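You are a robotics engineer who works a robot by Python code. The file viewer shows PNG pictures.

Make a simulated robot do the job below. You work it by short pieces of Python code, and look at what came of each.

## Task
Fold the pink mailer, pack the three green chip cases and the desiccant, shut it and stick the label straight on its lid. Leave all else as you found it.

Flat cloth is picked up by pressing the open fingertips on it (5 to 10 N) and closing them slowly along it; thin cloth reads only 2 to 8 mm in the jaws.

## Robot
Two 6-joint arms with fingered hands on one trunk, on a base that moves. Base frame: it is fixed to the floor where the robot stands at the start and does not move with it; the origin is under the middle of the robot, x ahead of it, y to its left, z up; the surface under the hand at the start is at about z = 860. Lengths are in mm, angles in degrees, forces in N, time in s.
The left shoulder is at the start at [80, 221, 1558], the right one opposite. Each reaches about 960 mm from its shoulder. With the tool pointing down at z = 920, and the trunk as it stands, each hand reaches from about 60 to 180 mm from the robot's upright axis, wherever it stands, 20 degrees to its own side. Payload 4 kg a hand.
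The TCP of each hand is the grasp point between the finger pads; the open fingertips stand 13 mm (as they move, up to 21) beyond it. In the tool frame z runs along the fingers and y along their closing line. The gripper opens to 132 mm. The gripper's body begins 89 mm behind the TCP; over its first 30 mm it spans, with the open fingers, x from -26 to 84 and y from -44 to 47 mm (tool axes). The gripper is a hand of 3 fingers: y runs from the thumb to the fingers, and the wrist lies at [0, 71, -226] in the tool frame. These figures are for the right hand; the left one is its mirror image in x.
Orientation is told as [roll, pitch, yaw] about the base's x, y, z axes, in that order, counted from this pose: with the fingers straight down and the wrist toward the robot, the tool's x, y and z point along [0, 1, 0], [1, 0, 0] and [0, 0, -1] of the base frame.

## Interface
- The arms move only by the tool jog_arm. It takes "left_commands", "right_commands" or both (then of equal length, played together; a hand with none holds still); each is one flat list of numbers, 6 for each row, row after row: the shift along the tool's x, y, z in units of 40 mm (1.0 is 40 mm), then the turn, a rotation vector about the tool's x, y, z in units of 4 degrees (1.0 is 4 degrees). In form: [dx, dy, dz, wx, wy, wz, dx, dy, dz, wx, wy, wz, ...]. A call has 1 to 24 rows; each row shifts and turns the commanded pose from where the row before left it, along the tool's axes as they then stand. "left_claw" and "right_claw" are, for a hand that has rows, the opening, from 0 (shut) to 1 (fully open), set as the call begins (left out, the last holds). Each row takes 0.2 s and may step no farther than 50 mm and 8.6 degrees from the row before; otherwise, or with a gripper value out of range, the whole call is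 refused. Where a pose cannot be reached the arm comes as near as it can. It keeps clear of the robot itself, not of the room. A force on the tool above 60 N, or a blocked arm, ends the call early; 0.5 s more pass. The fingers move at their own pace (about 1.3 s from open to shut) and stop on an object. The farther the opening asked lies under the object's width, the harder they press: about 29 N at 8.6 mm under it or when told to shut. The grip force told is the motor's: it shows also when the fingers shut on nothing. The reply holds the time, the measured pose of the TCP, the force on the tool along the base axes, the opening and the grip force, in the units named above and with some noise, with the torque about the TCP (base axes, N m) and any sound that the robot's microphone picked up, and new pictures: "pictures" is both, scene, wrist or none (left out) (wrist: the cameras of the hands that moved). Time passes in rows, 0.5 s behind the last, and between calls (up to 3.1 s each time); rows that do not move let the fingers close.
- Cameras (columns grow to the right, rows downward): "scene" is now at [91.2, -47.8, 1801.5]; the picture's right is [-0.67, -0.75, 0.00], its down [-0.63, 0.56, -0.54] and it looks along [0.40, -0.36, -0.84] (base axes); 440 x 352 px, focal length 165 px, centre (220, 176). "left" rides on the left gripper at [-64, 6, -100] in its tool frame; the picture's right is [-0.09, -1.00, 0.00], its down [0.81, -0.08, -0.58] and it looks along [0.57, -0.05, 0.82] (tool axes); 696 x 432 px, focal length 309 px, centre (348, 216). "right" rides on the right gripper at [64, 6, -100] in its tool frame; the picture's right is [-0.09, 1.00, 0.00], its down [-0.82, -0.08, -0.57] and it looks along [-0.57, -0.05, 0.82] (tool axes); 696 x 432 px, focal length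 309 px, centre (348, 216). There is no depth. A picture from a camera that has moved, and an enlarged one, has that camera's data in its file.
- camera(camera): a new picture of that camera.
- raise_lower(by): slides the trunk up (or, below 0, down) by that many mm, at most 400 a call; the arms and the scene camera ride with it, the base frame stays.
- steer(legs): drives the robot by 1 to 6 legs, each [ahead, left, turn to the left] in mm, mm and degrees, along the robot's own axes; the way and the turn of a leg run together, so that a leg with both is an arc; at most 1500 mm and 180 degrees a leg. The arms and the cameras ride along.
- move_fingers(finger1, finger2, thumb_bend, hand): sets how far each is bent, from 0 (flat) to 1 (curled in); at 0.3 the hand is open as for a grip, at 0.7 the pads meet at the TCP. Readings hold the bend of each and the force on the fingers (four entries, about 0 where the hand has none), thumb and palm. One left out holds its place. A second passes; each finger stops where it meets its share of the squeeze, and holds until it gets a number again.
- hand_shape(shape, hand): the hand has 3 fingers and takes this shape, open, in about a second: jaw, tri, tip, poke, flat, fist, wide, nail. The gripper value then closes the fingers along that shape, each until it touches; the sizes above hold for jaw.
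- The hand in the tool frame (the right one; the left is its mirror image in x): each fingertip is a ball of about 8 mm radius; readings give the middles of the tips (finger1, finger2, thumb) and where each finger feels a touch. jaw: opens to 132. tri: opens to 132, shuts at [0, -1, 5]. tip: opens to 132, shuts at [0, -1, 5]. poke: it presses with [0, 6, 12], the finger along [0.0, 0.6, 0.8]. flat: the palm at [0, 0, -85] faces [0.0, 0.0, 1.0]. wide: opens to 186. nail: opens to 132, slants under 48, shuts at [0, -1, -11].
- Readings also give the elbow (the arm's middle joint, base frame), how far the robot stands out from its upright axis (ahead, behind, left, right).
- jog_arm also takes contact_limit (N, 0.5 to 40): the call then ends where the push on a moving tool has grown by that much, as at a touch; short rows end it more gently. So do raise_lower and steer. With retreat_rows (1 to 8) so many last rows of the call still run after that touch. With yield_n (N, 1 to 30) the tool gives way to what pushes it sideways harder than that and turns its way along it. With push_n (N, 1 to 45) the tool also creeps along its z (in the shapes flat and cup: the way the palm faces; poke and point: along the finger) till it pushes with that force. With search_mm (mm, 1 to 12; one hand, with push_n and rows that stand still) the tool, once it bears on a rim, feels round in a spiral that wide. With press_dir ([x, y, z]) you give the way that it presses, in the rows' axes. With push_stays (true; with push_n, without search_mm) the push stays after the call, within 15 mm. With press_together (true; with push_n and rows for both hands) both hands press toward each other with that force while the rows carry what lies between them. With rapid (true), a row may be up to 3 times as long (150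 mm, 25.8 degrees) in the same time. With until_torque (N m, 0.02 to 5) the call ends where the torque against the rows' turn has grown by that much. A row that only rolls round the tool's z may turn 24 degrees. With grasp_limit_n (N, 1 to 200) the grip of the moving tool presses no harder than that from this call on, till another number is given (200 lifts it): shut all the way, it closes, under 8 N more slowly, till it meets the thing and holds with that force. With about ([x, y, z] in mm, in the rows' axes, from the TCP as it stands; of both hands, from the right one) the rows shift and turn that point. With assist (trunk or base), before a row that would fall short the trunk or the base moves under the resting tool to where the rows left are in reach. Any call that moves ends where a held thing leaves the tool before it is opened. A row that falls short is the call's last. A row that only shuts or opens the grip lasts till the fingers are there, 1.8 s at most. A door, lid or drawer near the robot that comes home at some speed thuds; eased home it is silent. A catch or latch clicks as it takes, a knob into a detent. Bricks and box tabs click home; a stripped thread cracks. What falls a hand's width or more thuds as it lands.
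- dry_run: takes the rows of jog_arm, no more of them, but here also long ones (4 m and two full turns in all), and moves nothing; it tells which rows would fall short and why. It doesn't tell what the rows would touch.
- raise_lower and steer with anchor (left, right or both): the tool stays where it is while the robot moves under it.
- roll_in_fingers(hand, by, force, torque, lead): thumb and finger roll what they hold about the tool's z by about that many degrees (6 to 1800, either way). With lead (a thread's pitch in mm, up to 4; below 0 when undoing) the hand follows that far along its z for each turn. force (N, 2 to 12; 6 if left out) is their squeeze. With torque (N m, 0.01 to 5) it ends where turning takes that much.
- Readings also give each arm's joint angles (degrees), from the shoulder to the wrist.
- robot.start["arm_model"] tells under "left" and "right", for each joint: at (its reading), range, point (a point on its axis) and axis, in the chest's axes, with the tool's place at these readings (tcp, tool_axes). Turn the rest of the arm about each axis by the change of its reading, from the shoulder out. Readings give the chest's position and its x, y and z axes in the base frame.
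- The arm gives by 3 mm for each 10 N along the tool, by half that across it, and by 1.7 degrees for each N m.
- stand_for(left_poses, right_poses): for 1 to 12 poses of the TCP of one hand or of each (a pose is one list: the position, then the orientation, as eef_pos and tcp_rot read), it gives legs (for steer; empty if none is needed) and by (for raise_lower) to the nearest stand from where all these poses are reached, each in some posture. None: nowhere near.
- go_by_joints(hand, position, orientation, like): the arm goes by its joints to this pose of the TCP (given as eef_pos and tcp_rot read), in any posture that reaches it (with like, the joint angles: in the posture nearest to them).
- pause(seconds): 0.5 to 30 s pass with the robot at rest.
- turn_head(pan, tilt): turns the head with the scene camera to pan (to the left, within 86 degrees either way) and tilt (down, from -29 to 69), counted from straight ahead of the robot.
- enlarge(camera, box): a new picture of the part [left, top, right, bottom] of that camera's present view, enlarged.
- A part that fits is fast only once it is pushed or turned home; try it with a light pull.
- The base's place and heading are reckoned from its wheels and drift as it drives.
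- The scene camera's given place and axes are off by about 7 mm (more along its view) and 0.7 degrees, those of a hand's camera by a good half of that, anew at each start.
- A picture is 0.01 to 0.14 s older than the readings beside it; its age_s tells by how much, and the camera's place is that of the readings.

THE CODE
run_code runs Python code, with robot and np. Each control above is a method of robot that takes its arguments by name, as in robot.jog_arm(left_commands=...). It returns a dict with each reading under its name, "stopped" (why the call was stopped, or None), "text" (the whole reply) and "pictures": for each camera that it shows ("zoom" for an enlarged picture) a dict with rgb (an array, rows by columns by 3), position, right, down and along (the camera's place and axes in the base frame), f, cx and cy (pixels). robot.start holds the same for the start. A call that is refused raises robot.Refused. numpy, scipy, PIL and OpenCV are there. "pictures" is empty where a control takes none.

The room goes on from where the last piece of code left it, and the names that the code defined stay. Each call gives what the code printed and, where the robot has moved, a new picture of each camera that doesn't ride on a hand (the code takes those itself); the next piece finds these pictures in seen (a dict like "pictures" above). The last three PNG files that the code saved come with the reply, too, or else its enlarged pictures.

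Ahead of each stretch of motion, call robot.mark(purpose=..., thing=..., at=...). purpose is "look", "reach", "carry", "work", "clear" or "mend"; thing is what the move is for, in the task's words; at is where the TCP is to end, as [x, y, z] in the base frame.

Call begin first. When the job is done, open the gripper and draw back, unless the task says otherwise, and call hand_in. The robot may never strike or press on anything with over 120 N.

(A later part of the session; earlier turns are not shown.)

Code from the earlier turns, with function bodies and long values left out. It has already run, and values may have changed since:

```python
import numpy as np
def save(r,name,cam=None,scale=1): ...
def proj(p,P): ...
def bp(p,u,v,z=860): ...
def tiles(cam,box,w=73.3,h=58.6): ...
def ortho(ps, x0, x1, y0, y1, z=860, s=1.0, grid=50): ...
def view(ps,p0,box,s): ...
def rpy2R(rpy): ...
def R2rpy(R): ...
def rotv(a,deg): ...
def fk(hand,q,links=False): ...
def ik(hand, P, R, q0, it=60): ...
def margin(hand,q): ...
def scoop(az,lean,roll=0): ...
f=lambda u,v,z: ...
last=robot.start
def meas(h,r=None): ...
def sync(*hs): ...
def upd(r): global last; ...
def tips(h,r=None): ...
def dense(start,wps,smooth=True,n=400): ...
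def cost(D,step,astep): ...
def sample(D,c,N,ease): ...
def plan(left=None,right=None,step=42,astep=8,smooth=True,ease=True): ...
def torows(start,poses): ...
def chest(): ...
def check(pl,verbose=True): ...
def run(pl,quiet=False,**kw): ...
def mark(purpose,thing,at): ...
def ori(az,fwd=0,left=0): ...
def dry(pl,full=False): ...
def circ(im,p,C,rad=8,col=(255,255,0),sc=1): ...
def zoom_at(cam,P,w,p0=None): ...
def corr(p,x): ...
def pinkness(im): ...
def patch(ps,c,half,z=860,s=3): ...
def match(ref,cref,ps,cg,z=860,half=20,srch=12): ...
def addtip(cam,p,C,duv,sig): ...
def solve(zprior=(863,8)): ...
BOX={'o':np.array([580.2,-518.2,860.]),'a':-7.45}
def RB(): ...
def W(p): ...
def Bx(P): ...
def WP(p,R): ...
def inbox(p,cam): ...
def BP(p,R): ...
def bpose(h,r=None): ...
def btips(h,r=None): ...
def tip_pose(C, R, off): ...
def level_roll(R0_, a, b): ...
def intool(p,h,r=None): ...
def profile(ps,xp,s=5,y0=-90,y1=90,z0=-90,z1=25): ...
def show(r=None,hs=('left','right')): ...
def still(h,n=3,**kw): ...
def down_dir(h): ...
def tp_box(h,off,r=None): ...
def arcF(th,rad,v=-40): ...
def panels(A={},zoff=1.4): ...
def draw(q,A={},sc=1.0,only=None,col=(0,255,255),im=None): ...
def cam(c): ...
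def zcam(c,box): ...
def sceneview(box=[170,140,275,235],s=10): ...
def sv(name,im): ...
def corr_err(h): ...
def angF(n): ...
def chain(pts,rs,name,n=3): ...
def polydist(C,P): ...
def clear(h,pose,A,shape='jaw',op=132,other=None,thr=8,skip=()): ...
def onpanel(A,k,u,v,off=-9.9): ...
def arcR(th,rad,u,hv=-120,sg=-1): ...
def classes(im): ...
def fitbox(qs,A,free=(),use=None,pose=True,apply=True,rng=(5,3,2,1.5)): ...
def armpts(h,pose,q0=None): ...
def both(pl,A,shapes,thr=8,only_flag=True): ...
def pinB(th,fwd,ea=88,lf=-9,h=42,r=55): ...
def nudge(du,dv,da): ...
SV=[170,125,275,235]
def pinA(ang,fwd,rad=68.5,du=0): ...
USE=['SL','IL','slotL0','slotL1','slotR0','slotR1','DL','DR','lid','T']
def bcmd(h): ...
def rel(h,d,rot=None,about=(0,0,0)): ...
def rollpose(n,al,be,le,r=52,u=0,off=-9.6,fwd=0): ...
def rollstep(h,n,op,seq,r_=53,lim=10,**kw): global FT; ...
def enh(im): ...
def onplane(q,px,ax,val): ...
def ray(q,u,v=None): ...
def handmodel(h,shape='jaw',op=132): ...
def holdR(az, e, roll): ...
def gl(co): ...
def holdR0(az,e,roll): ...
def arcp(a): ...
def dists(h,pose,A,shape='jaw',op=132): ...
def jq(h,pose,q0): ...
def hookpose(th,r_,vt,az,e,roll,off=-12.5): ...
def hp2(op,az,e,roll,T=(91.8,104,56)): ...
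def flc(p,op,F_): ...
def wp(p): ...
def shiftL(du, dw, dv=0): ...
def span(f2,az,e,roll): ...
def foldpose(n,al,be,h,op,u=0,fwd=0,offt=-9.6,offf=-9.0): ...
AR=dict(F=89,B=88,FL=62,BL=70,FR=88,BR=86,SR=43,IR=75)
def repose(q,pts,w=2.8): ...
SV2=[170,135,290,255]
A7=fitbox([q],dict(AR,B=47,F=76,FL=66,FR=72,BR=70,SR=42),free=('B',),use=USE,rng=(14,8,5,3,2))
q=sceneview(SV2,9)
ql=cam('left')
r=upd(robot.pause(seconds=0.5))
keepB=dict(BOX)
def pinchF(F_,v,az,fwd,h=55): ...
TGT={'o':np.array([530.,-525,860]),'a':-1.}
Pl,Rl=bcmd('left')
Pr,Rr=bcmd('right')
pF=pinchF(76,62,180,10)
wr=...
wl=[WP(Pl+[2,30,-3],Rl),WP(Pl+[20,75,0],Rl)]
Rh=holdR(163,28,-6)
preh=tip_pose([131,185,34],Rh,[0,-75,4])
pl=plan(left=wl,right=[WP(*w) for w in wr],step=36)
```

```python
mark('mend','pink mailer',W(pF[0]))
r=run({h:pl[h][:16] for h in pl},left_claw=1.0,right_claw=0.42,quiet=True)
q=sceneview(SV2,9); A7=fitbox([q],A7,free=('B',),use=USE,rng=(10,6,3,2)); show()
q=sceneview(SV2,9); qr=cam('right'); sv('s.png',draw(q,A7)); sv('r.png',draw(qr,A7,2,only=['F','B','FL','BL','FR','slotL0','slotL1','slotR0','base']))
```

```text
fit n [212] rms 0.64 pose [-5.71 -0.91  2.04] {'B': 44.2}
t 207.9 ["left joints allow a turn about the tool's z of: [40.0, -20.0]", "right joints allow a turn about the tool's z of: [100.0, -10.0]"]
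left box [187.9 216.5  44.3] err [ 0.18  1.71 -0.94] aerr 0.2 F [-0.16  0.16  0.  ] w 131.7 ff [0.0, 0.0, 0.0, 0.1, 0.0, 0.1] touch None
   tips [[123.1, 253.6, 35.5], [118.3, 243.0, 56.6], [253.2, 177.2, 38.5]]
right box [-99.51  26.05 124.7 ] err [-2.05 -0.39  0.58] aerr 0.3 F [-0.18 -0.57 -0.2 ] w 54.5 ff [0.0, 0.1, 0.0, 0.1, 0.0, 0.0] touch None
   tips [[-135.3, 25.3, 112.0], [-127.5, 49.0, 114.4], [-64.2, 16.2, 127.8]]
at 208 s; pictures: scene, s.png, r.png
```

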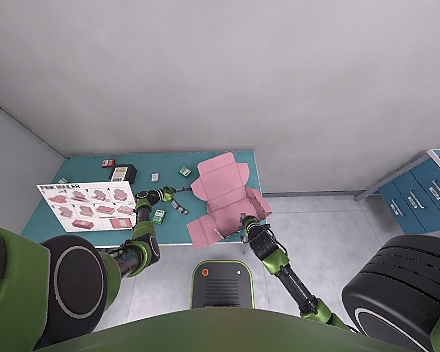

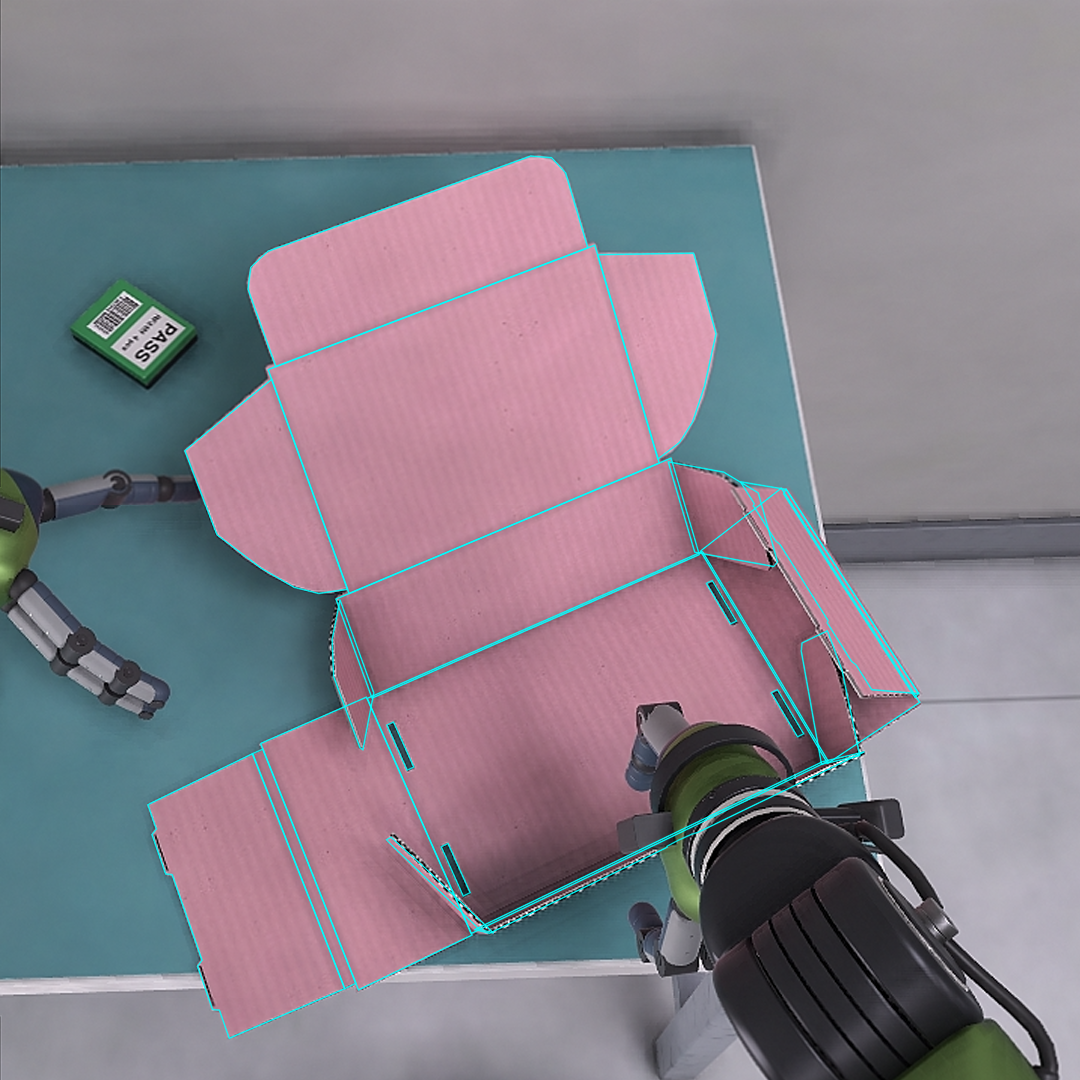

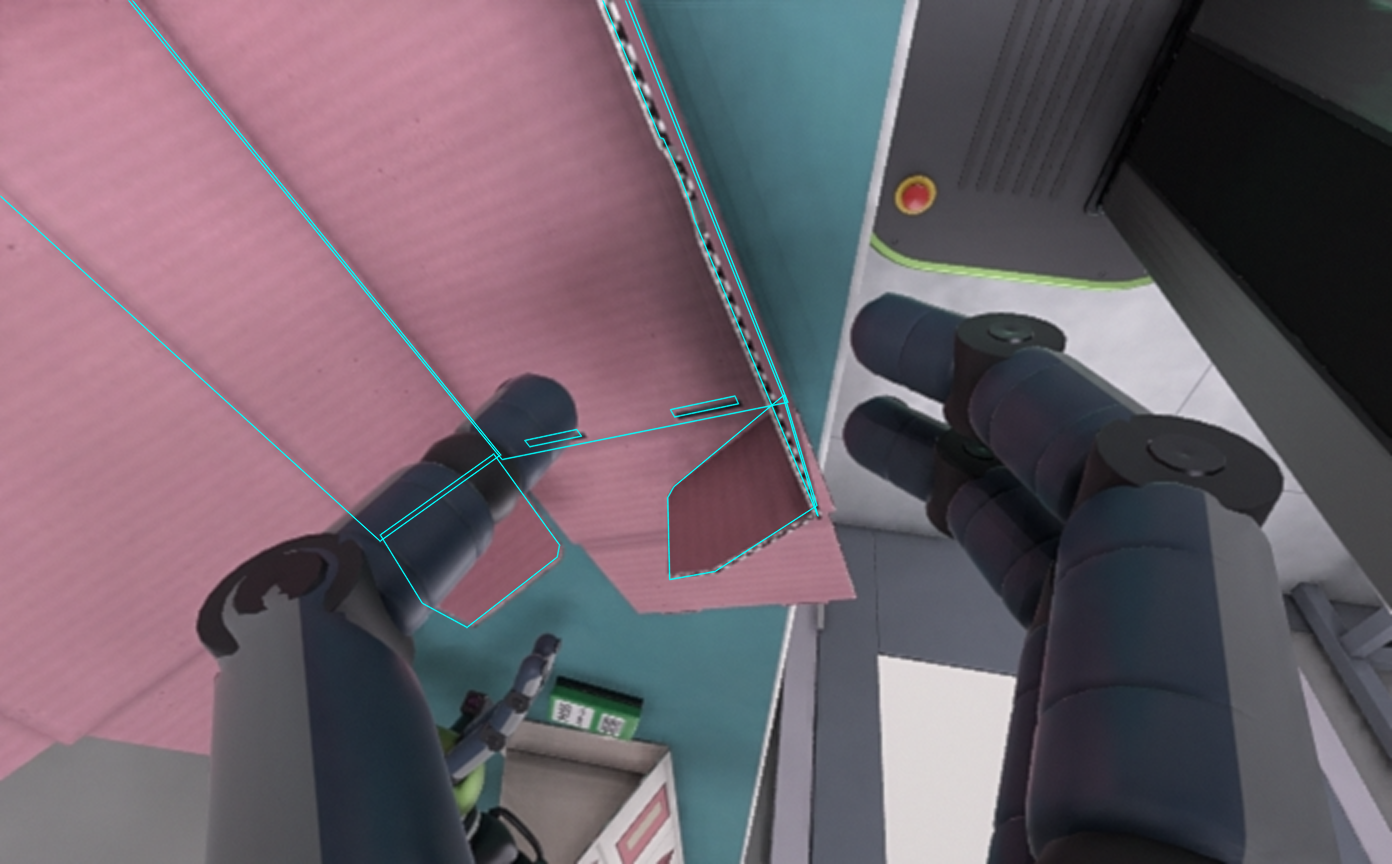

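```python
A7.update(F=75.5,IR=78)
pF=pinchF(75.5,62,180,10,h=54)
pl=plan(left=[wl[-1]],right=[WP(pF[0]-pF[1][:,2]*40,pF[1]),WP(*pF)],step=26); check(pl)
r=run(pl,quiet=True)
r=still('right',2,right_claw=0.,grasp_limit_n=28); show(r,['right'])
keepB=dict(BOX); BOX.update(TGT); pF2=pinchF(77,62,180,10,h=54); endW=WP(pF2[0]+[0,0,0.5],pF2[1])
if r['right_grip_width']<6 and r['right_finger forces'][4]>5:
    mark('mend','pink mailer',endW[0])
    pl=plan(right=[endW],step=26,astep=4); check(pl); r=run(pl)
    r=upd(robot.move_fingers(finger1=0.0,finger2=0.0,hand='left')); print(r['left_fingertips'])
q=sceneview(SV); A7=fitbox([q],A7,free=('B',),use=USE,rng=(20,10,6,3,2)); show()
q=sceneview(SV); qr=cam('right'); sv('s.png',draw(q,A7)); sv('r.png',draw(qr,A7,2,only=['F','B','FL','BL','FR','slotL0','slotL1','slotR0','base'])); print(BOX)
```

```text
left 5 margins [28, 29, 31, 33, 29] end q [ 24.14  24.8    0.    31.94  73.28 -69.25 137.29]
right 5 margins [22, 24, 22, 23, 23] end q [ -42.41  -31.42    0.    112.49  -23.8   -34.92 -148.54]
t 212.2 ["right joints allow a turn about the tool's z of: [120.0, 0.0]"]
right box [-93.84  61.11  59.2 ] err [ 0.46 -0.89  1.28] aerr 0.3 F [ 0.18 -0.12 -0.12] w 0.0 ff [13.6, 12.5, 0.0, 0.0, 26.5, 0.0] touch [[11.8, 4.1, 3.8], [-12.1, 3.2, 3.9], [0.1, 0.7, 4.5]]
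   tips [[-101.0, 49.7, 52.1], [-101.8, 72.6, 52.8], [-87.8, 61.1, 57.4]]
right 7 margins [28, 34, 39, 43, 46, 49, 51] end q [ -51.27   -8.29    0.     95.77  -41.31  -55.62 -120.47]
t 214.1 ["right joints allow a turn about the tool's z of: [100.0, -30.0]"]
right box [-93.02  63.49  60.8 ] err [-0.1   1.49  2.04] aerr 0.1 F [-0.29 -0.61  0.5 ] w 0.0 ff [14.7, 12.7, 0.0, 0.1, 26.9, 0.1] touch [[12.0, 4.1, 4.7], [-11.7, 4.2, 3.9], [0.7, 1.0, 4.0]]
   tips [[-100.2, 52.1, 53.8], [-101.0, 75.0, 54.4], [-87.0, 63.5, 59.0]]
[[-11.8, 103.3, -13.1], [11.5, 103.8, -15.1], [0.3, -76.4, 3.3]]
fit n [174] rms 0.57 pose [-1.23 -1.36 -1.36] {'B': 43.0}
t 215.9 []
left box [ 55.07 209.88  44.3 ] err [-0.84  0.47  1.5 ] aerr 0.2 F [ 0.12 -0.07  0.12] w 165.5 ff [0.1, 0.0, 0.0, 0.0, 0.0, 0.0] touch None
   tips [[-41.7, 249.7, 49.4], [-42.4, 240.4, 70.9], [128.4, 189.9, 36.1]]
right box [-93.2   62.56  60.6 ] err [-0.03  1.39  1.84] aerr 0.1 F [-0.29 -0.07 -0.05] w 0.0 ff [14.6, 12.6, 0.0, 0.1, 27.0, 0.0] touch [[12.0, 3.5, 5.2], [-10.8, 4.2, 4.1], [-0.1, 1.0, 4.8]]
   tips [[-100.1, 51.0, 53.6], [-101.5, 73.9, 54.2], [-87.2, 62.7, 58.8]]
{'o': array([ 528.75, -526.34,  860.  ]), 'a': np.float64(-2.357633985409029)}
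at 216 s; pictures: scene, s.png, r.png
```

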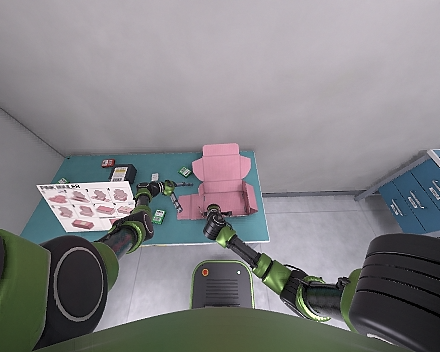

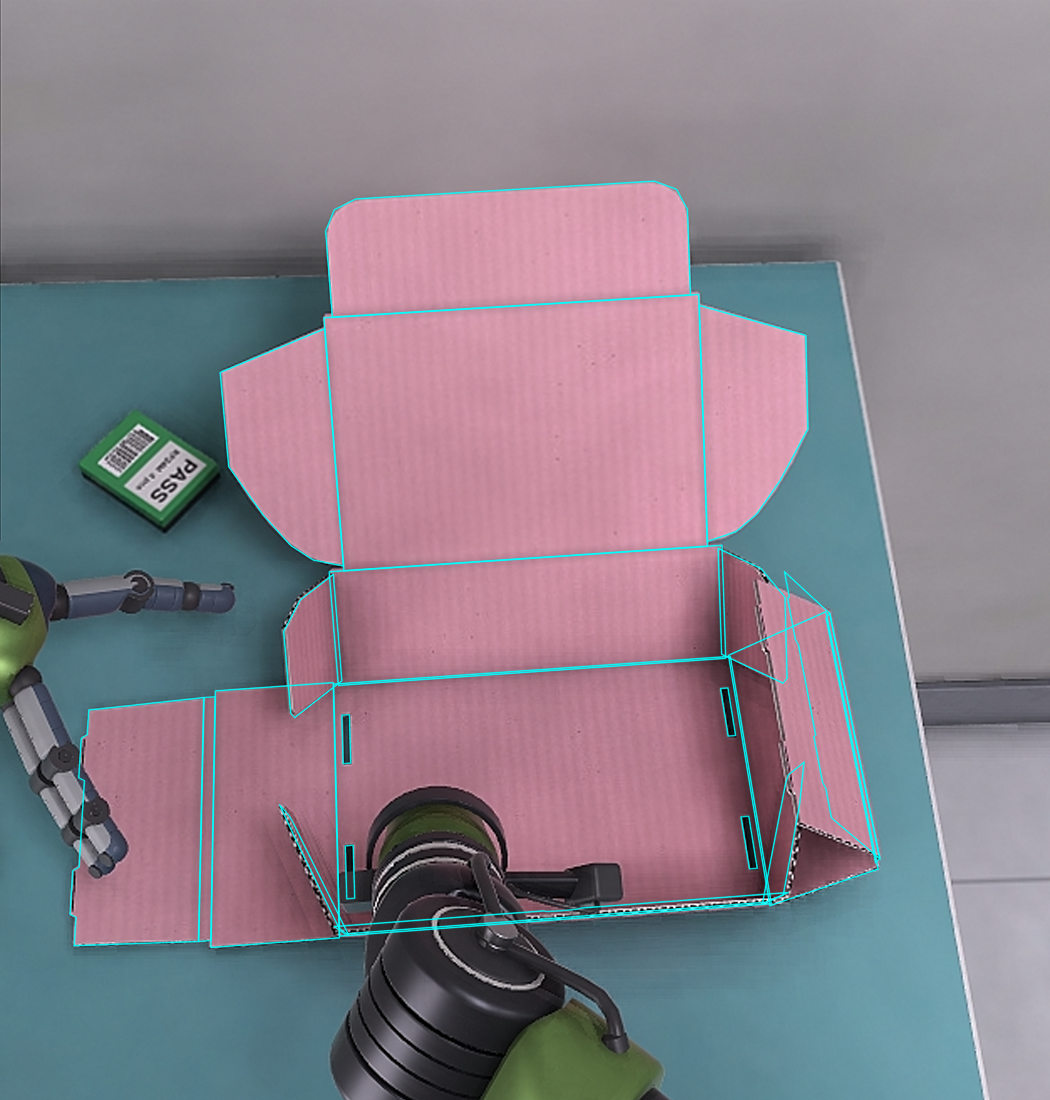

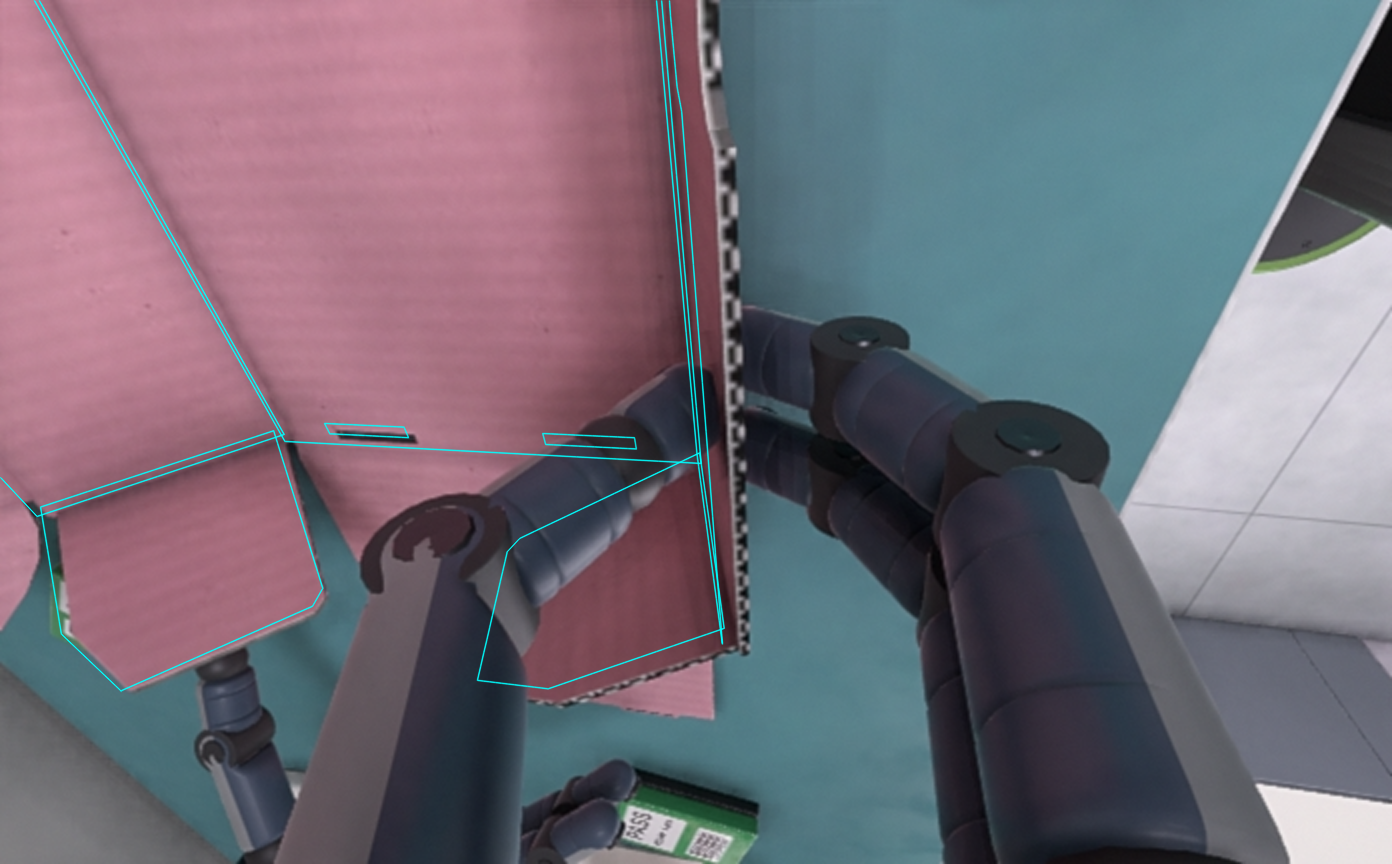

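```python
p1=rel('right',[2,0,-4.5]); p2=rel('right',[14.5,0,-4.2],rotv([0,0,1],-1.3)@rotv([0,1,0],8),(0,0,4.5))
mark('work','pink mailer',W(p2[0]))
r=run(plan(right=[WP(*p1),WP(*p2)],step=5,ease=False))
q=sceneview(SV); A7=fitbox([q],dict(A7,F=89,IR=92),free=('B',),use=USE,rng=(14,10,6,3,2)); show()
q=sceneview(SV); qr=cam('right'); sv('s.png',draw(q,A7)); sv('r.png',draw(qr,A7,2,only=['F','B','FL','BL','FR','slotL0','slotL1','slotR0','base'])); print(BOX)
```

```text
t 217.2 ["right joints allow a turn about the tool's z of: [100.0, -30.0]"]
right box [-79.59  62.62  60.7 ] err [-1.55  1.44  6.07] aerr 0.7 F [-2.89 -0.32  9.3 ] w 0.0 ff [17.0, 15.4, 0.0, 0.1, 29.5, 0.0] touch [[12.2, 4.6, 4.4], [-11.4, 4.0, 4.1], [0.2, 1.0, 3.9]]
   tips [[-87.5, 51.2, 54.5], [-88.5, 74.1, 55.5], [-73.9, 62.7, 58.1]]
fit n [169] rms 0.54 pose [0.22 0.01 0.02] {'B': 43.5}
t 217.2 ["right joints allow a turn about the tool's z of: [100.0, -30.0]"]
left box [ 54.43 209.73  44.6 ] err [-1.34  0.35  1.8 ] aerr 0.2 F [ 1.11 -0.25  0.2 ] w 165.5 ff [0.0, 0.0, 0.0, 0.1, 0.0, 0.0] touch None
   tips [[-42.4, 249.6, 49.6], [-43.1, 240.3, 71.0], [127.8, 189.7, 36.5]]
right box [-79.78  62.63  60.7 ] err [-1.55  1.44  6.07] aerr 0.7 F [-2.89 -0.32  9.3 ] w 0.0 ff [17.0, 15.4, 0.0, 0.1, 29.5, 0.0] touch [[12.2, 4.6, 4.4], [-11.4, 4.0, 4.1], [0.2, 1.0, 3.9]]
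   tips [[-87.7, 51.2, 54.5], [-88.7, 74.1, 55.5], [-74.1, 62.7, 58.1]]
{'o': array([ 528.96, -526.33,  860.  ]), 'a': np.float64(-2.336088461663902)}
at 217 s; pictures: scene, s.png, r.png
```

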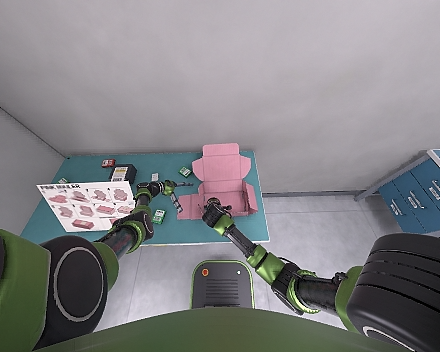

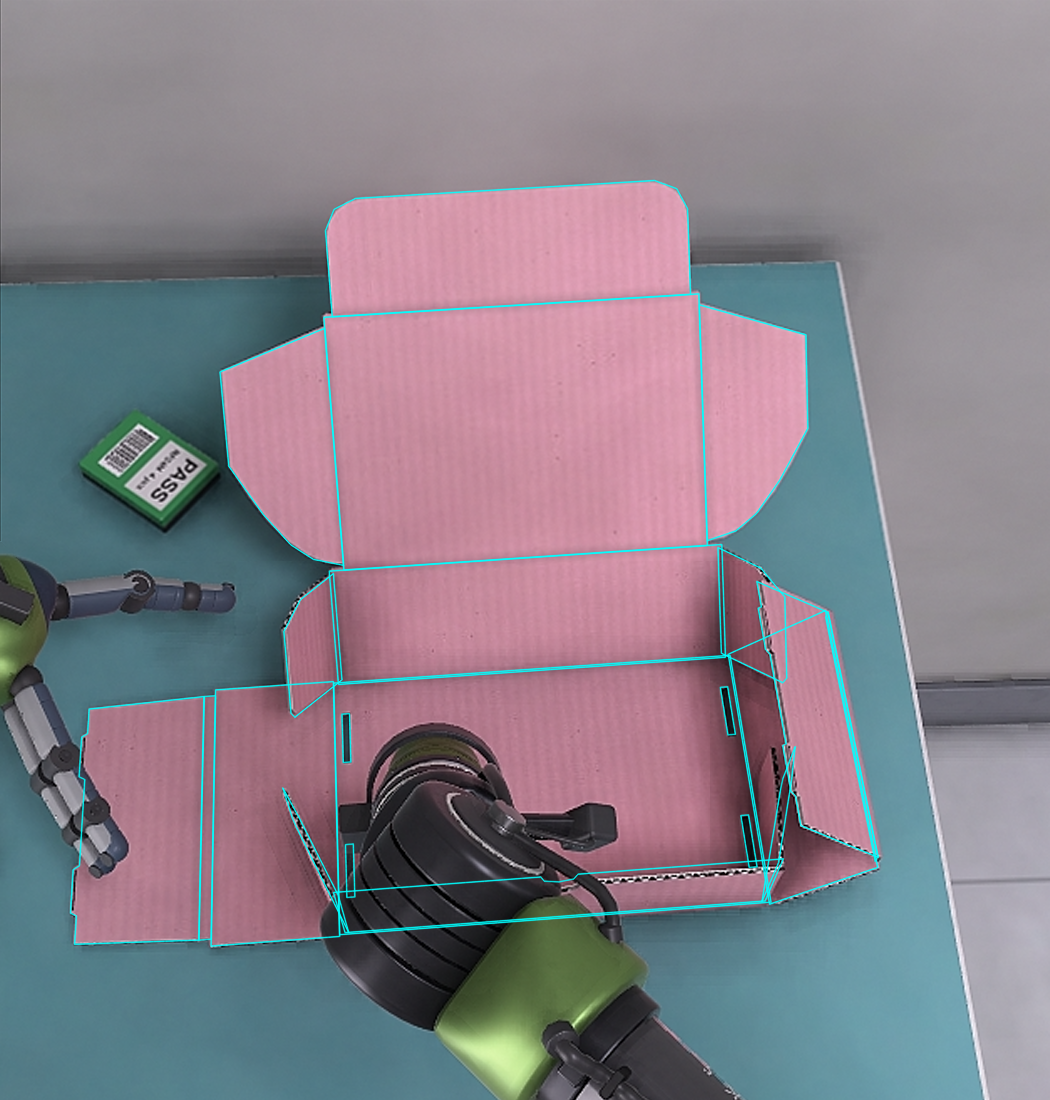

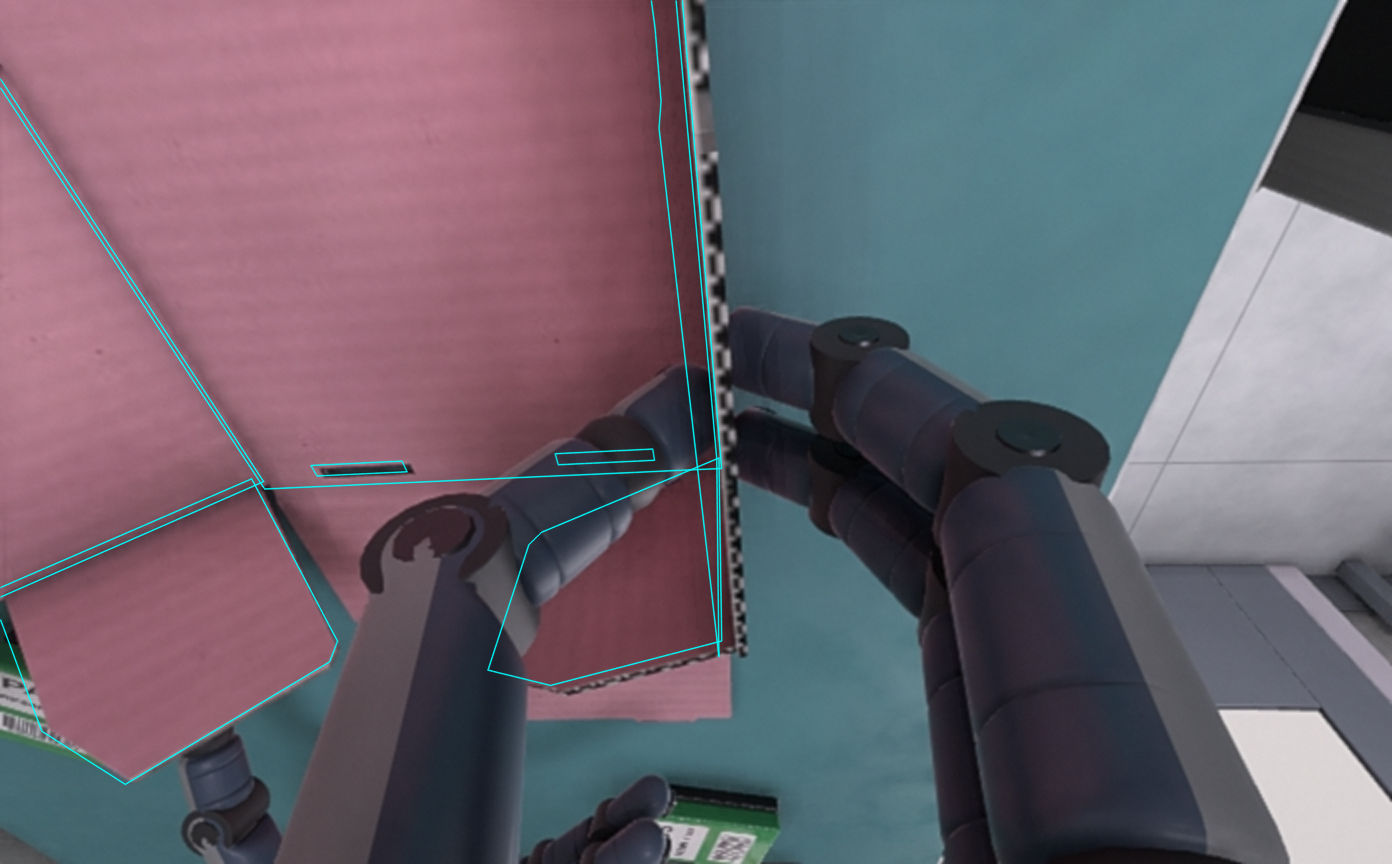

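```python
T=np.array(last['left_fingertips']); TH2=T[2].copy(); F2=T[1].copy()
_hm1=handmodel
def hm_span(h,shape='jaw',op=132):
    if shape!='span': return _hm1(h,shape,op)
    n1,C1,r1=_hm1(h,'jaw',132); n2,C2,r2=_hm1(h,'wide',188)
    k1=[i for i,n in enumerate(n1) if not n.startswith(('f1','f2'))]; k2=[i for i,n in enumerate(n2) if n.startswith(('f1','f2'))]
    return [n1[i] for i in k1]+[n2[i] for i in k2],np.r_[C1[k1],C2[k2]],np.r_[r1[k1],r2[k2]]
handmodel=hm_span
A7.update(F=90,FL=66,BL=70)
hk=[(36,53,150,163,29,-7,-13),(35,53,110,163,29,-7,-13.5),(44,53,108,163,28,-7,-14),(58,53,109,165,27,-5,-13),(72,53,111,170,27,-1,-12),(83,52,113,176,27,2,-11),(88,52,114,180,27,3,-10.4),(88,52,115,183,27,3,-10.2)]
HK=[hookpose(*x) for x in hk]
qq=np.array(last['left_joint angles'])
for x,p in zip(hk,HK):
    qq,e_=jq('left',p,qq); print(x[0],qq.round()[[3,5,6]],clear('left',p,dict(A7,B=max(x[0],43.5)),'span',132,other=(bpose('right'),'jaw',0),thr=8),'f2',(p[0]+p[1]@F2).round(1),'th',(p[0]+p[1]@TH2).round(1))
```

```text
36 [ 30. -65. 137.] ['IL-cam 8'] f2 [-39.7 201.9  59.8] th [130.  150.   21.9]
35 [ 33. -61. 139.] ['B-th 3', 'BL-th 4', 'IL-cam 1'] f2 [-39.1 161.9  58.5] th [130.7 110.   20.6]
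44 [ 37. -62. 142.] ['B-th -3', 'BL-th -3', 'IL-cam 6'] f2 [-42.2 160.6  65.9] th [127.4 108.   28. ]
58 [ 45. -63. 144.] ['B-th -3', 'BL-th -3', 'DL-th 8'] f2 [-52.8 159.3  71.6] th [118.6 109.   39.4]
72 [ 54. -61. 144.] ['B-th -4', 'BL-th -3', 'DL-th 8'] f2 [-68.2 152.   69.1] th [107.3 111.   48. ]
83 [ 61. -57. 143.] ['B-th -4', 'BL-th -3'] f2 [-82.3 139.7  64.3] th [ 96.8 113.   51.6]
88 [ 65. -53. 143.] ['F-f2tip 2', 'B-th -4', 'FL-f2tip 3', 'BL-th -4'] f2 [-88.8 129.6  62.8] th [ 91.7 114.   52.9]
88 [ 67. -50. 144.] ['F-f2 -3', 'B-th -4', 'FL-f2 -2', 'BL-th -4'] f2 [-89.6 121.1  62.8] th [ 91.5 115.   52.9]
at 217 s; pictures: none, as the robot has not moved
```

```python
hk=[(38,53,150,163,32,-9,-13),(37,53,110,163,32,-9,-13.5),(45,53,108,163,30,-8,-14),(58,53,109,165,28,-5,-13),(72,53,111,170,27.5,-1,-12),(83,52,113,176,27.5,2,-11),(88.5,52,114,180,27.5,4,-10.4),(88.5,52,114.5,182.3,27.5,4,-10.2)]
HK=[hookpose(*x) for x in hk]
for x,p in zip(hk,HK): print(x[0],clear('left',p,dict(A7,B=max(x[0],43.5)),'span',132,thr=8),'f2',(p[0]+p[1]@F2).round(1))
OFF=np.array([0.5,-1.0,-0.5])
pl=plan(left=[wp(p) for p in HK],right=[WP(*rel('right',[3.2,0,0]))],step=15,astep=4); check(pl)
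mark('work','pink mailer',W(HK[-1][0]))
r=run(pl); print(r['left_fingertips'])
q=sceneview(SV); A7=fitbox([q],dict(A7,B=88),free=('B',),use=USE,rng=(14,10,6,3,2)); show()
q=sceneview(SV); ql=cam('left'); sv('s.png',draw(q,A7)); sv('l.png',draw(ql,A7,2,only=['F','B','FL','BL','SL','slotL0','slotL1','DL'])); print(BOX)
```

```text
38 [] f2 [-40.8 196.6  66.7]
37 ['B-th 1', 'FL-f2tip 7', 'BL-th 1'] f2 [-40.1 156.6  65.5]
45 ['B-th -4', 'BL-th -3', 'DL-th 8'] f2 [-42.9 157.7  69.4]
58 ['B-th -3', 'BL-th -3', 'DL-th 7'] f2 [-52.9 158.7  71.7]
72 ['B-th -4', 'BL-th -3', 'DL-th 7'] f2 [-68.3 151.8  69.2]
83 ['B-th -4', 'BL-th -3'] f2 [-82.3 139.6  64.4]
88.5 ['F-f2tip 4', 'B-th -4', 'FL-f2tip 4', 'BL-th -4'] f2 [-89.3 131.   60.3]
88.5 ['F-f2 -1', 'B-th -4', 'FL-f2 0', 'BL-th -4'] f2 [-90.  124.2  60.3]
left 13 margins [31, 31, 28, 26, 25, 24, 25, 27, 27, 28, 29, 30, 30] end q [ 13.43  -0.45   0.    66.06  85.71 -50.48 141.99]
right 13 margins [42, 42, 42, 42, 42, 42, 42, 42, 42, 42, 42, 42, 42] end q [ -45.54   -2.83    0.     91.53  -30.74  -58.53 -129.75]
t 220.2 ["left joints allow a turn about the tool's z of: [70.0, -10.0]", "right joints allow a turn about the tool's z of: [100.0, -30.0]"]
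left box [ 15.99 116.88  50.9 ] err [0.78 0.92 1.85] aerr 0.3 F [ 4.12 -0.43 -0.3 ] w 168.6 ff [0.0, 0.0, 0.0, 0.0, 3.3, 0.1] touch [None, None, [2.3, -69.3, -3.9]]
   tips [[-86.9, 133.6, 40.1], [-88.7, 124.4, 61.6], [94.8, 115.2, 54.6]]
right box [-76.18  62.68  60.9 ] err [-1.15  1.49  6.27] aerr 0.2 F [-5.71  0.07  9.6 ] w 0.0 ff [17.3, 16.2, 0.0, 0.0, 27.5, 0.1] touch [[11.4, 3.8, 5.3], [-11.4, 4.4, 5.5], [0.5, 1.1, 3.3]]
   tips [[-84.3, 51.3, 54.9], [-84.6, 75.1, 56.6], [-70.5, 62.7, 58.3]]
[[-11.8, 103.3, -13.1], [11.5, 103.8, -15.1], [-0.2, -78.9, 2.4]]
fit n [198] rms 1.34 pose [-0.34  0.64 -0.23] {'B': 85.4}
t 220.2 ["left joints allow a turn about the tool's z of: [70.0, -10.0]", "right joints allow a turn about the tool's z of: [100.0, -30.0]"]
left box [ 15.87 116.3   50.9 ] err [0.78 0.92 1.85] aerr 0.3 F [ 4.12 -0.42 -0.3 ] w 168.6 ff [0.0, 0.0, 0.0, 0.0, 3.3, 0.1] touch [None, None, [2.3, -69.3, -3.9]]
   tips [[-87.1, 132.6, 40.1], [-88.9, 123.5, 61.6], [94.7, 114.9, 54.6]]
right box [-76.09  61.74  60.9 ] err [-1.15  1.49  6.27] aerr 0.2 F [-5.71  0.04  9.6 ] w 0.0 ff [17.3, 16.2, 0.0, 0.0, 27.5, 0.1] touch [[11.4, 3.8, 5.3], [-11.4, 4.4, 5.5], [0.5, 1.1, 3.3]]
   tips [[-84.2, 50.3, 54.9], [-84.6, 74.1, 56.6], [-70.4, 61.8, 58.3]]
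{'o': array([ 528.65, -525.68,  860.  ]), 'a': np.float64(-2.563331849532393)}
at 220 s; pictures: scene, s.png, l.png
```

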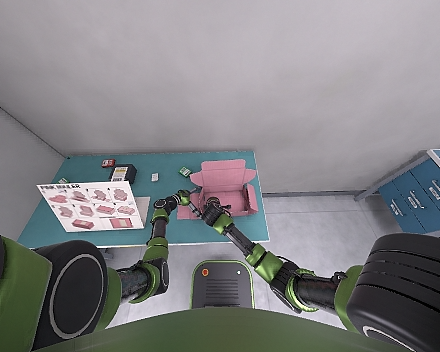

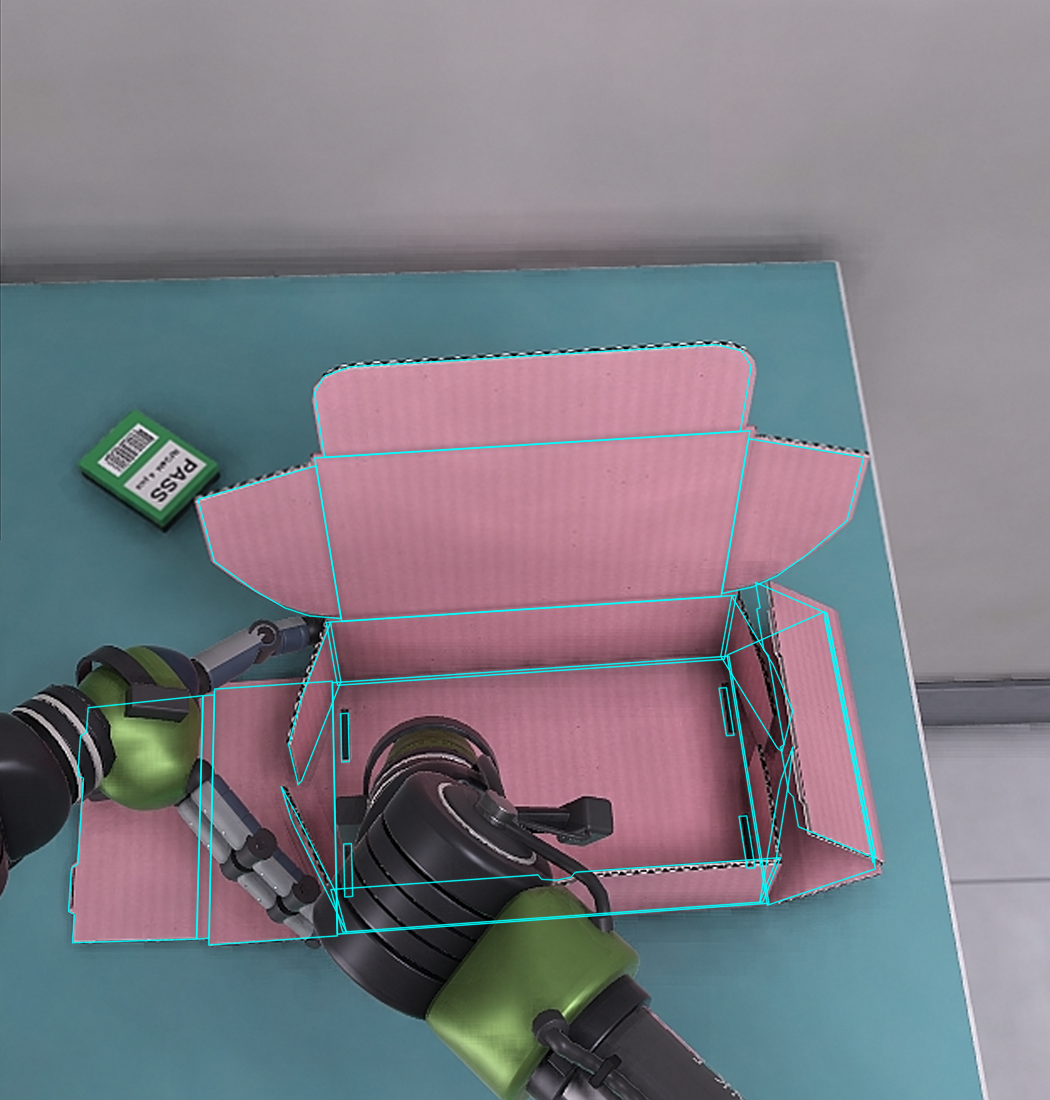

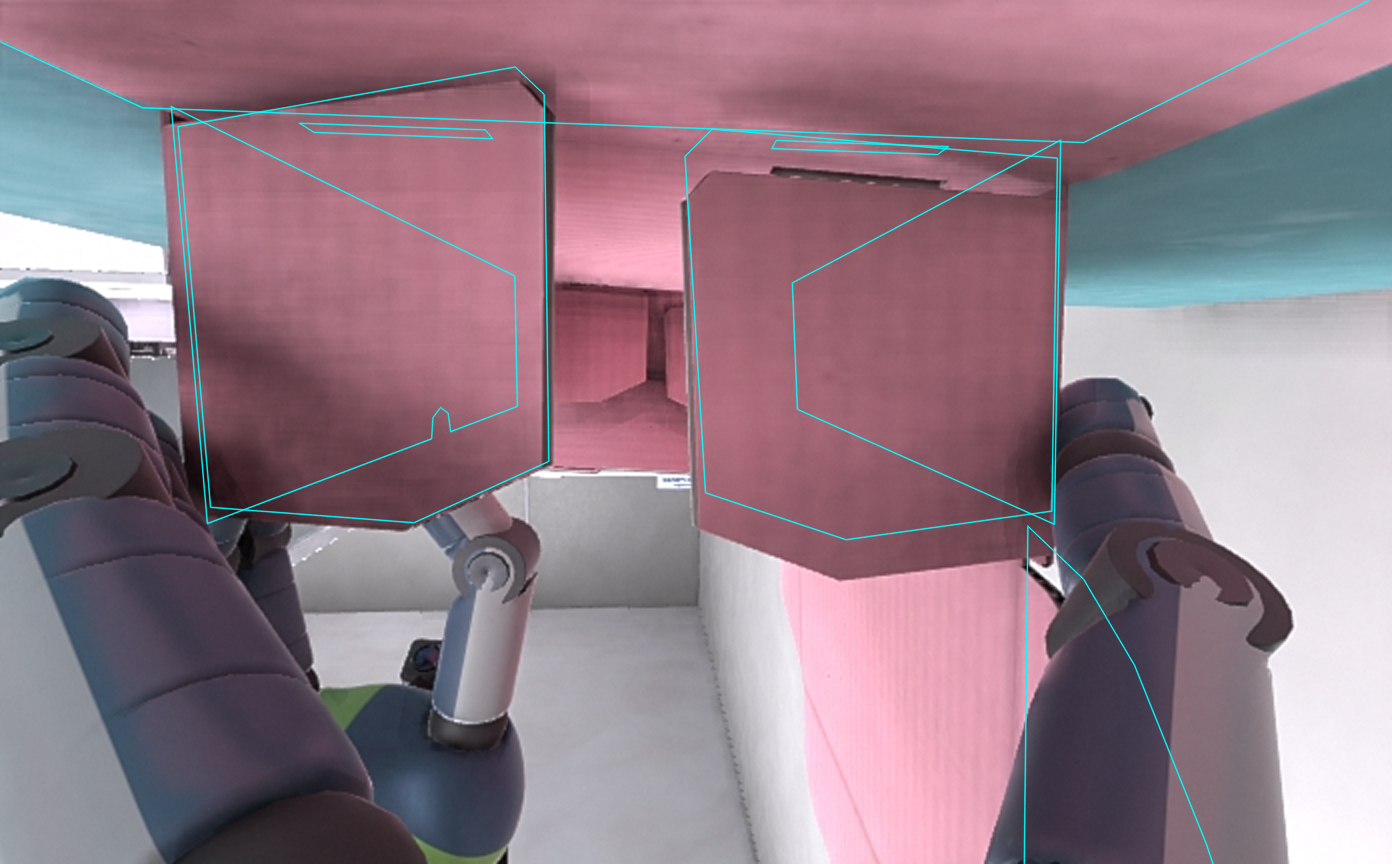

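```python
r=run(plan(left=[WP(*rel('left',[-2.3,0,-9]))],step=5,ease=False),quiet=True)
r=upd(robot.move_fingers(finger2=0.045,hand='left')); print(r['left_fingertips'],r['left_bend'])
q=sceneview(SV); A7=fitbox([q],dict(A7,B=88),free=('B',),use=USE,rng=(10,6,3,2)); show()
q=sceneview(SV); ql=cam('left'); sv('s.png',draw(q,A7)); sv('l.png',draw(ql,A7,2,only=['F','B','FL','BL','SL','slotL0','slotL1','DL'])); print(BOX)
```

```text
[[-11.8, 103.3, -13.1], [11.9, 99.8, -11.0], [0.7, -79.9, 2.6]] [0.0, 0.04, 0.26]
fit n [203] rms 0.72 pose [-0.1  -0.28  0.02] {'B': 87.2}
t 222.4 []
left box [ 13.96 117.58  41.6 ] err [1.03 1.93 1.55] aerr 0.5 F [4.2  0.39 1.29] w 169.0 ff [0.0, 0.1, 0.0, 0.0, 3.9, 0.1] touch [None, None, [1.8, -70.0, -5.1]]
   tips [[-89.0, 133.5, 30.0], [-86.7, 120.7, 50.2], [93.7, 115.9, 46.6]]
right box [-74.98  62.48  59.5 ] err [-0.17  1.93  4.87] aerr 0.2 F [-1.68 -0.98  8.55] w 0.0 ff [15.7, 14.6, 0.1, 0.0, 28.5, 0.0] touch [[12.5, 4.1, 5.2], [-12.8, 4.3, 5.2], [-0.2, 1.1, 2.8]]
   tips [[-83.1, 51.1, 53.5], [-83.4, 74.9, 55.2], [-69.5, 62.6, 55.6]]
{'o': array([ 528.53, -525.95,  860.  ]), 'a': np.float64(-2.54596736099464)}
at 222 s; pictures: scene, s.png, l.png
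```

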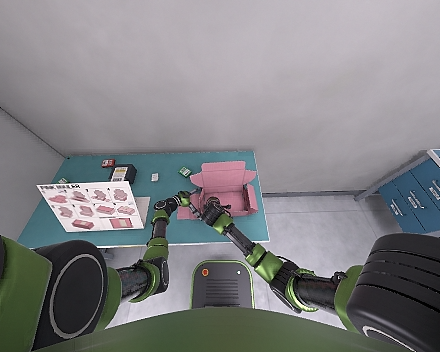

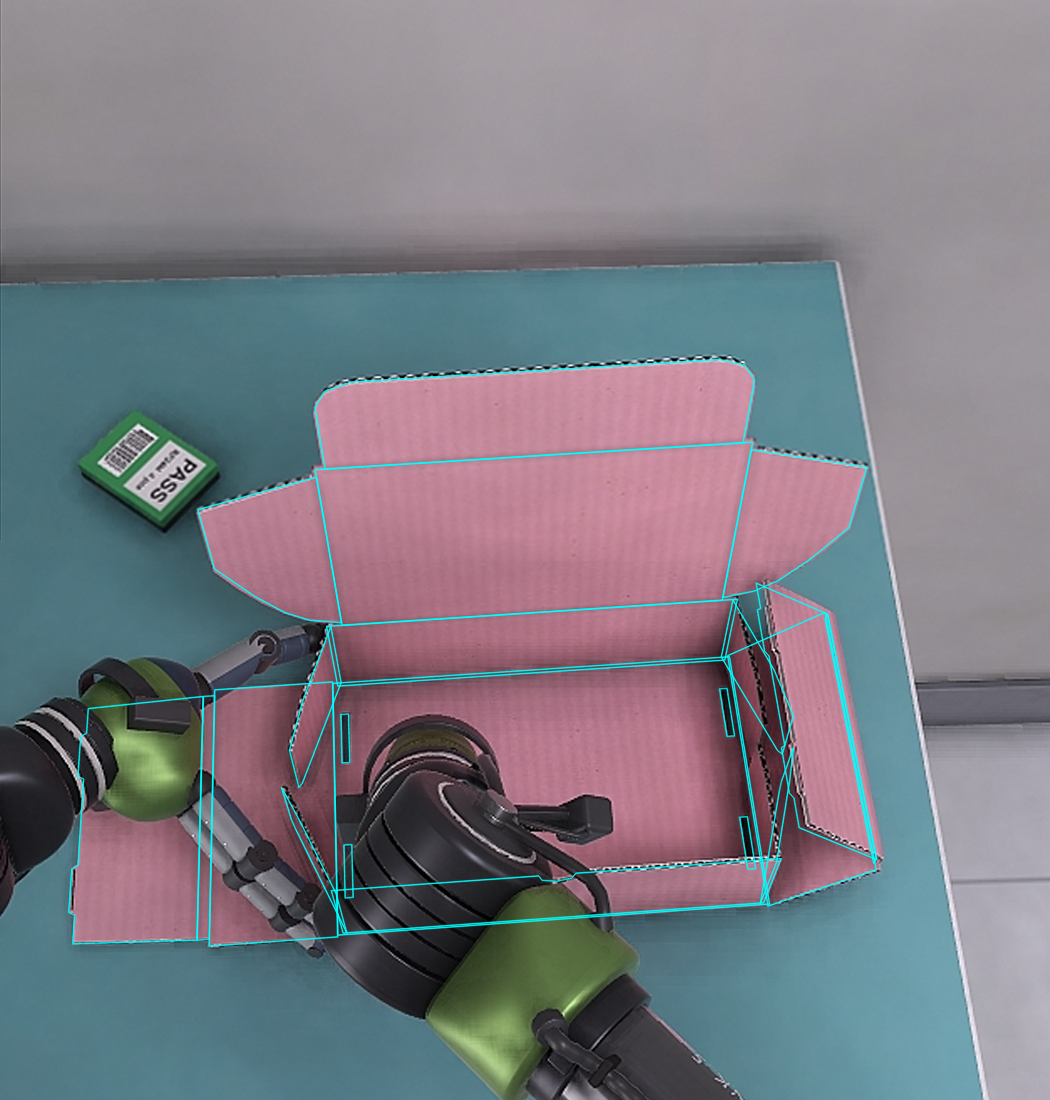

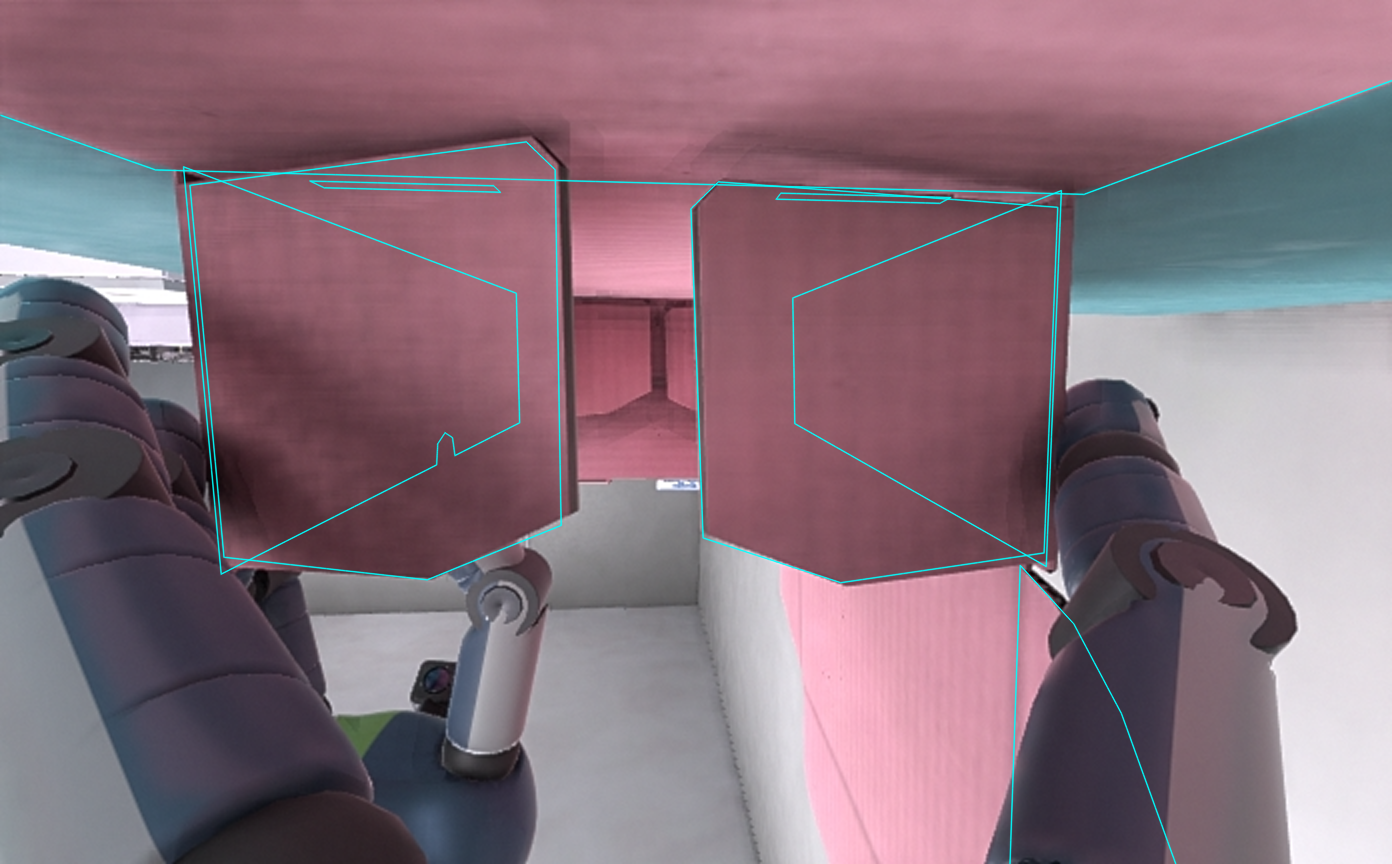

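```python
r=upd(robot.move_fingers(finger2=0.075,hand='left')); print(r['left_fingertips'],r['left_bend']); show(r)
AR=dict(F=90,B=88,FL=66,BL=70,FR=88,BR=84,SR=42,IR=90)
opR=42
seq=[(60,93,57),(75,95,57),(87,98,56),(89.5,110,50),(89.5,123,43),(89.5,137,35)]
FP=[foldpose('R',*x,opR)[0] for x in seq]
so=(FP[0][0]+[0,-42,2],scoop(90,64))
Pr,Rr=bcmd('right')
wr=[(Pr+[0,0,8],Rr),(Pr+[-2,-2,42],Rr),(np.array([-70,-20,125.]),ori(150,8,8)),(np.array([-30,-130,150.]),ori(110,4,30)),(np.array([0,-195,120.]),scoop(92,54)),so]
pl=plan(right=[WP(*w) for w in wr],step=36); check(pl); dry(pl)
both(pl,AR,{'left':('span',132),'right':('jaw',42)},thr=10)
```

```text
[[-11.8, 103.3, -13.1], [12.6, 97.1, -8.3], [0.7, -79.9, 2.6]] [0.0, 0.07, 0.26]
t 223.5 []
left box [ 11.24 117.86  41.6 ] err [-1.68  2.21  1.55] aerr 0.4 F [2.8  1.31 1.46] w 169.4 ff [0.0, 5.1, 0.0, 0.1, 4.1, 0.0] touch [None, [13.0, 88.3, -10.1], [1.8, -71.2, -3.9]]
   tips [[-91.6, 134.3, 30.4], [-86.6, 118.8, 50.1], [91.0, 115.7, 46.3]]
right box [-74.58  62.5   59.5 ] err [0.23 1.95 4.87] aerr 0.3 F [-1.08 -1.33  8.27] w 0.0 ff [14.9, 14.0, 0.1, 0.1, 29.2, 0.1] touch [[12.2, 3.7, 5.5], [-12.1, 4.1, 5.6], [-0.9, 0.1, 3.0]]
   tips [[-82.6, 51.1, 53.5], [-83.0, 74.9, 55.2], [-69.1, 62.6, 55.6]]
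right 18 margins [40, 40, 43, 40, 38, 36, 34, 34, 34, 31, 27, 25, 22, 20, 18, 19, 24, 27] end q [  19.16   15.63    0.     61.98   21.87  -87.94 -116.24]
every row is in reach
at 224 s; pictures: scene
```

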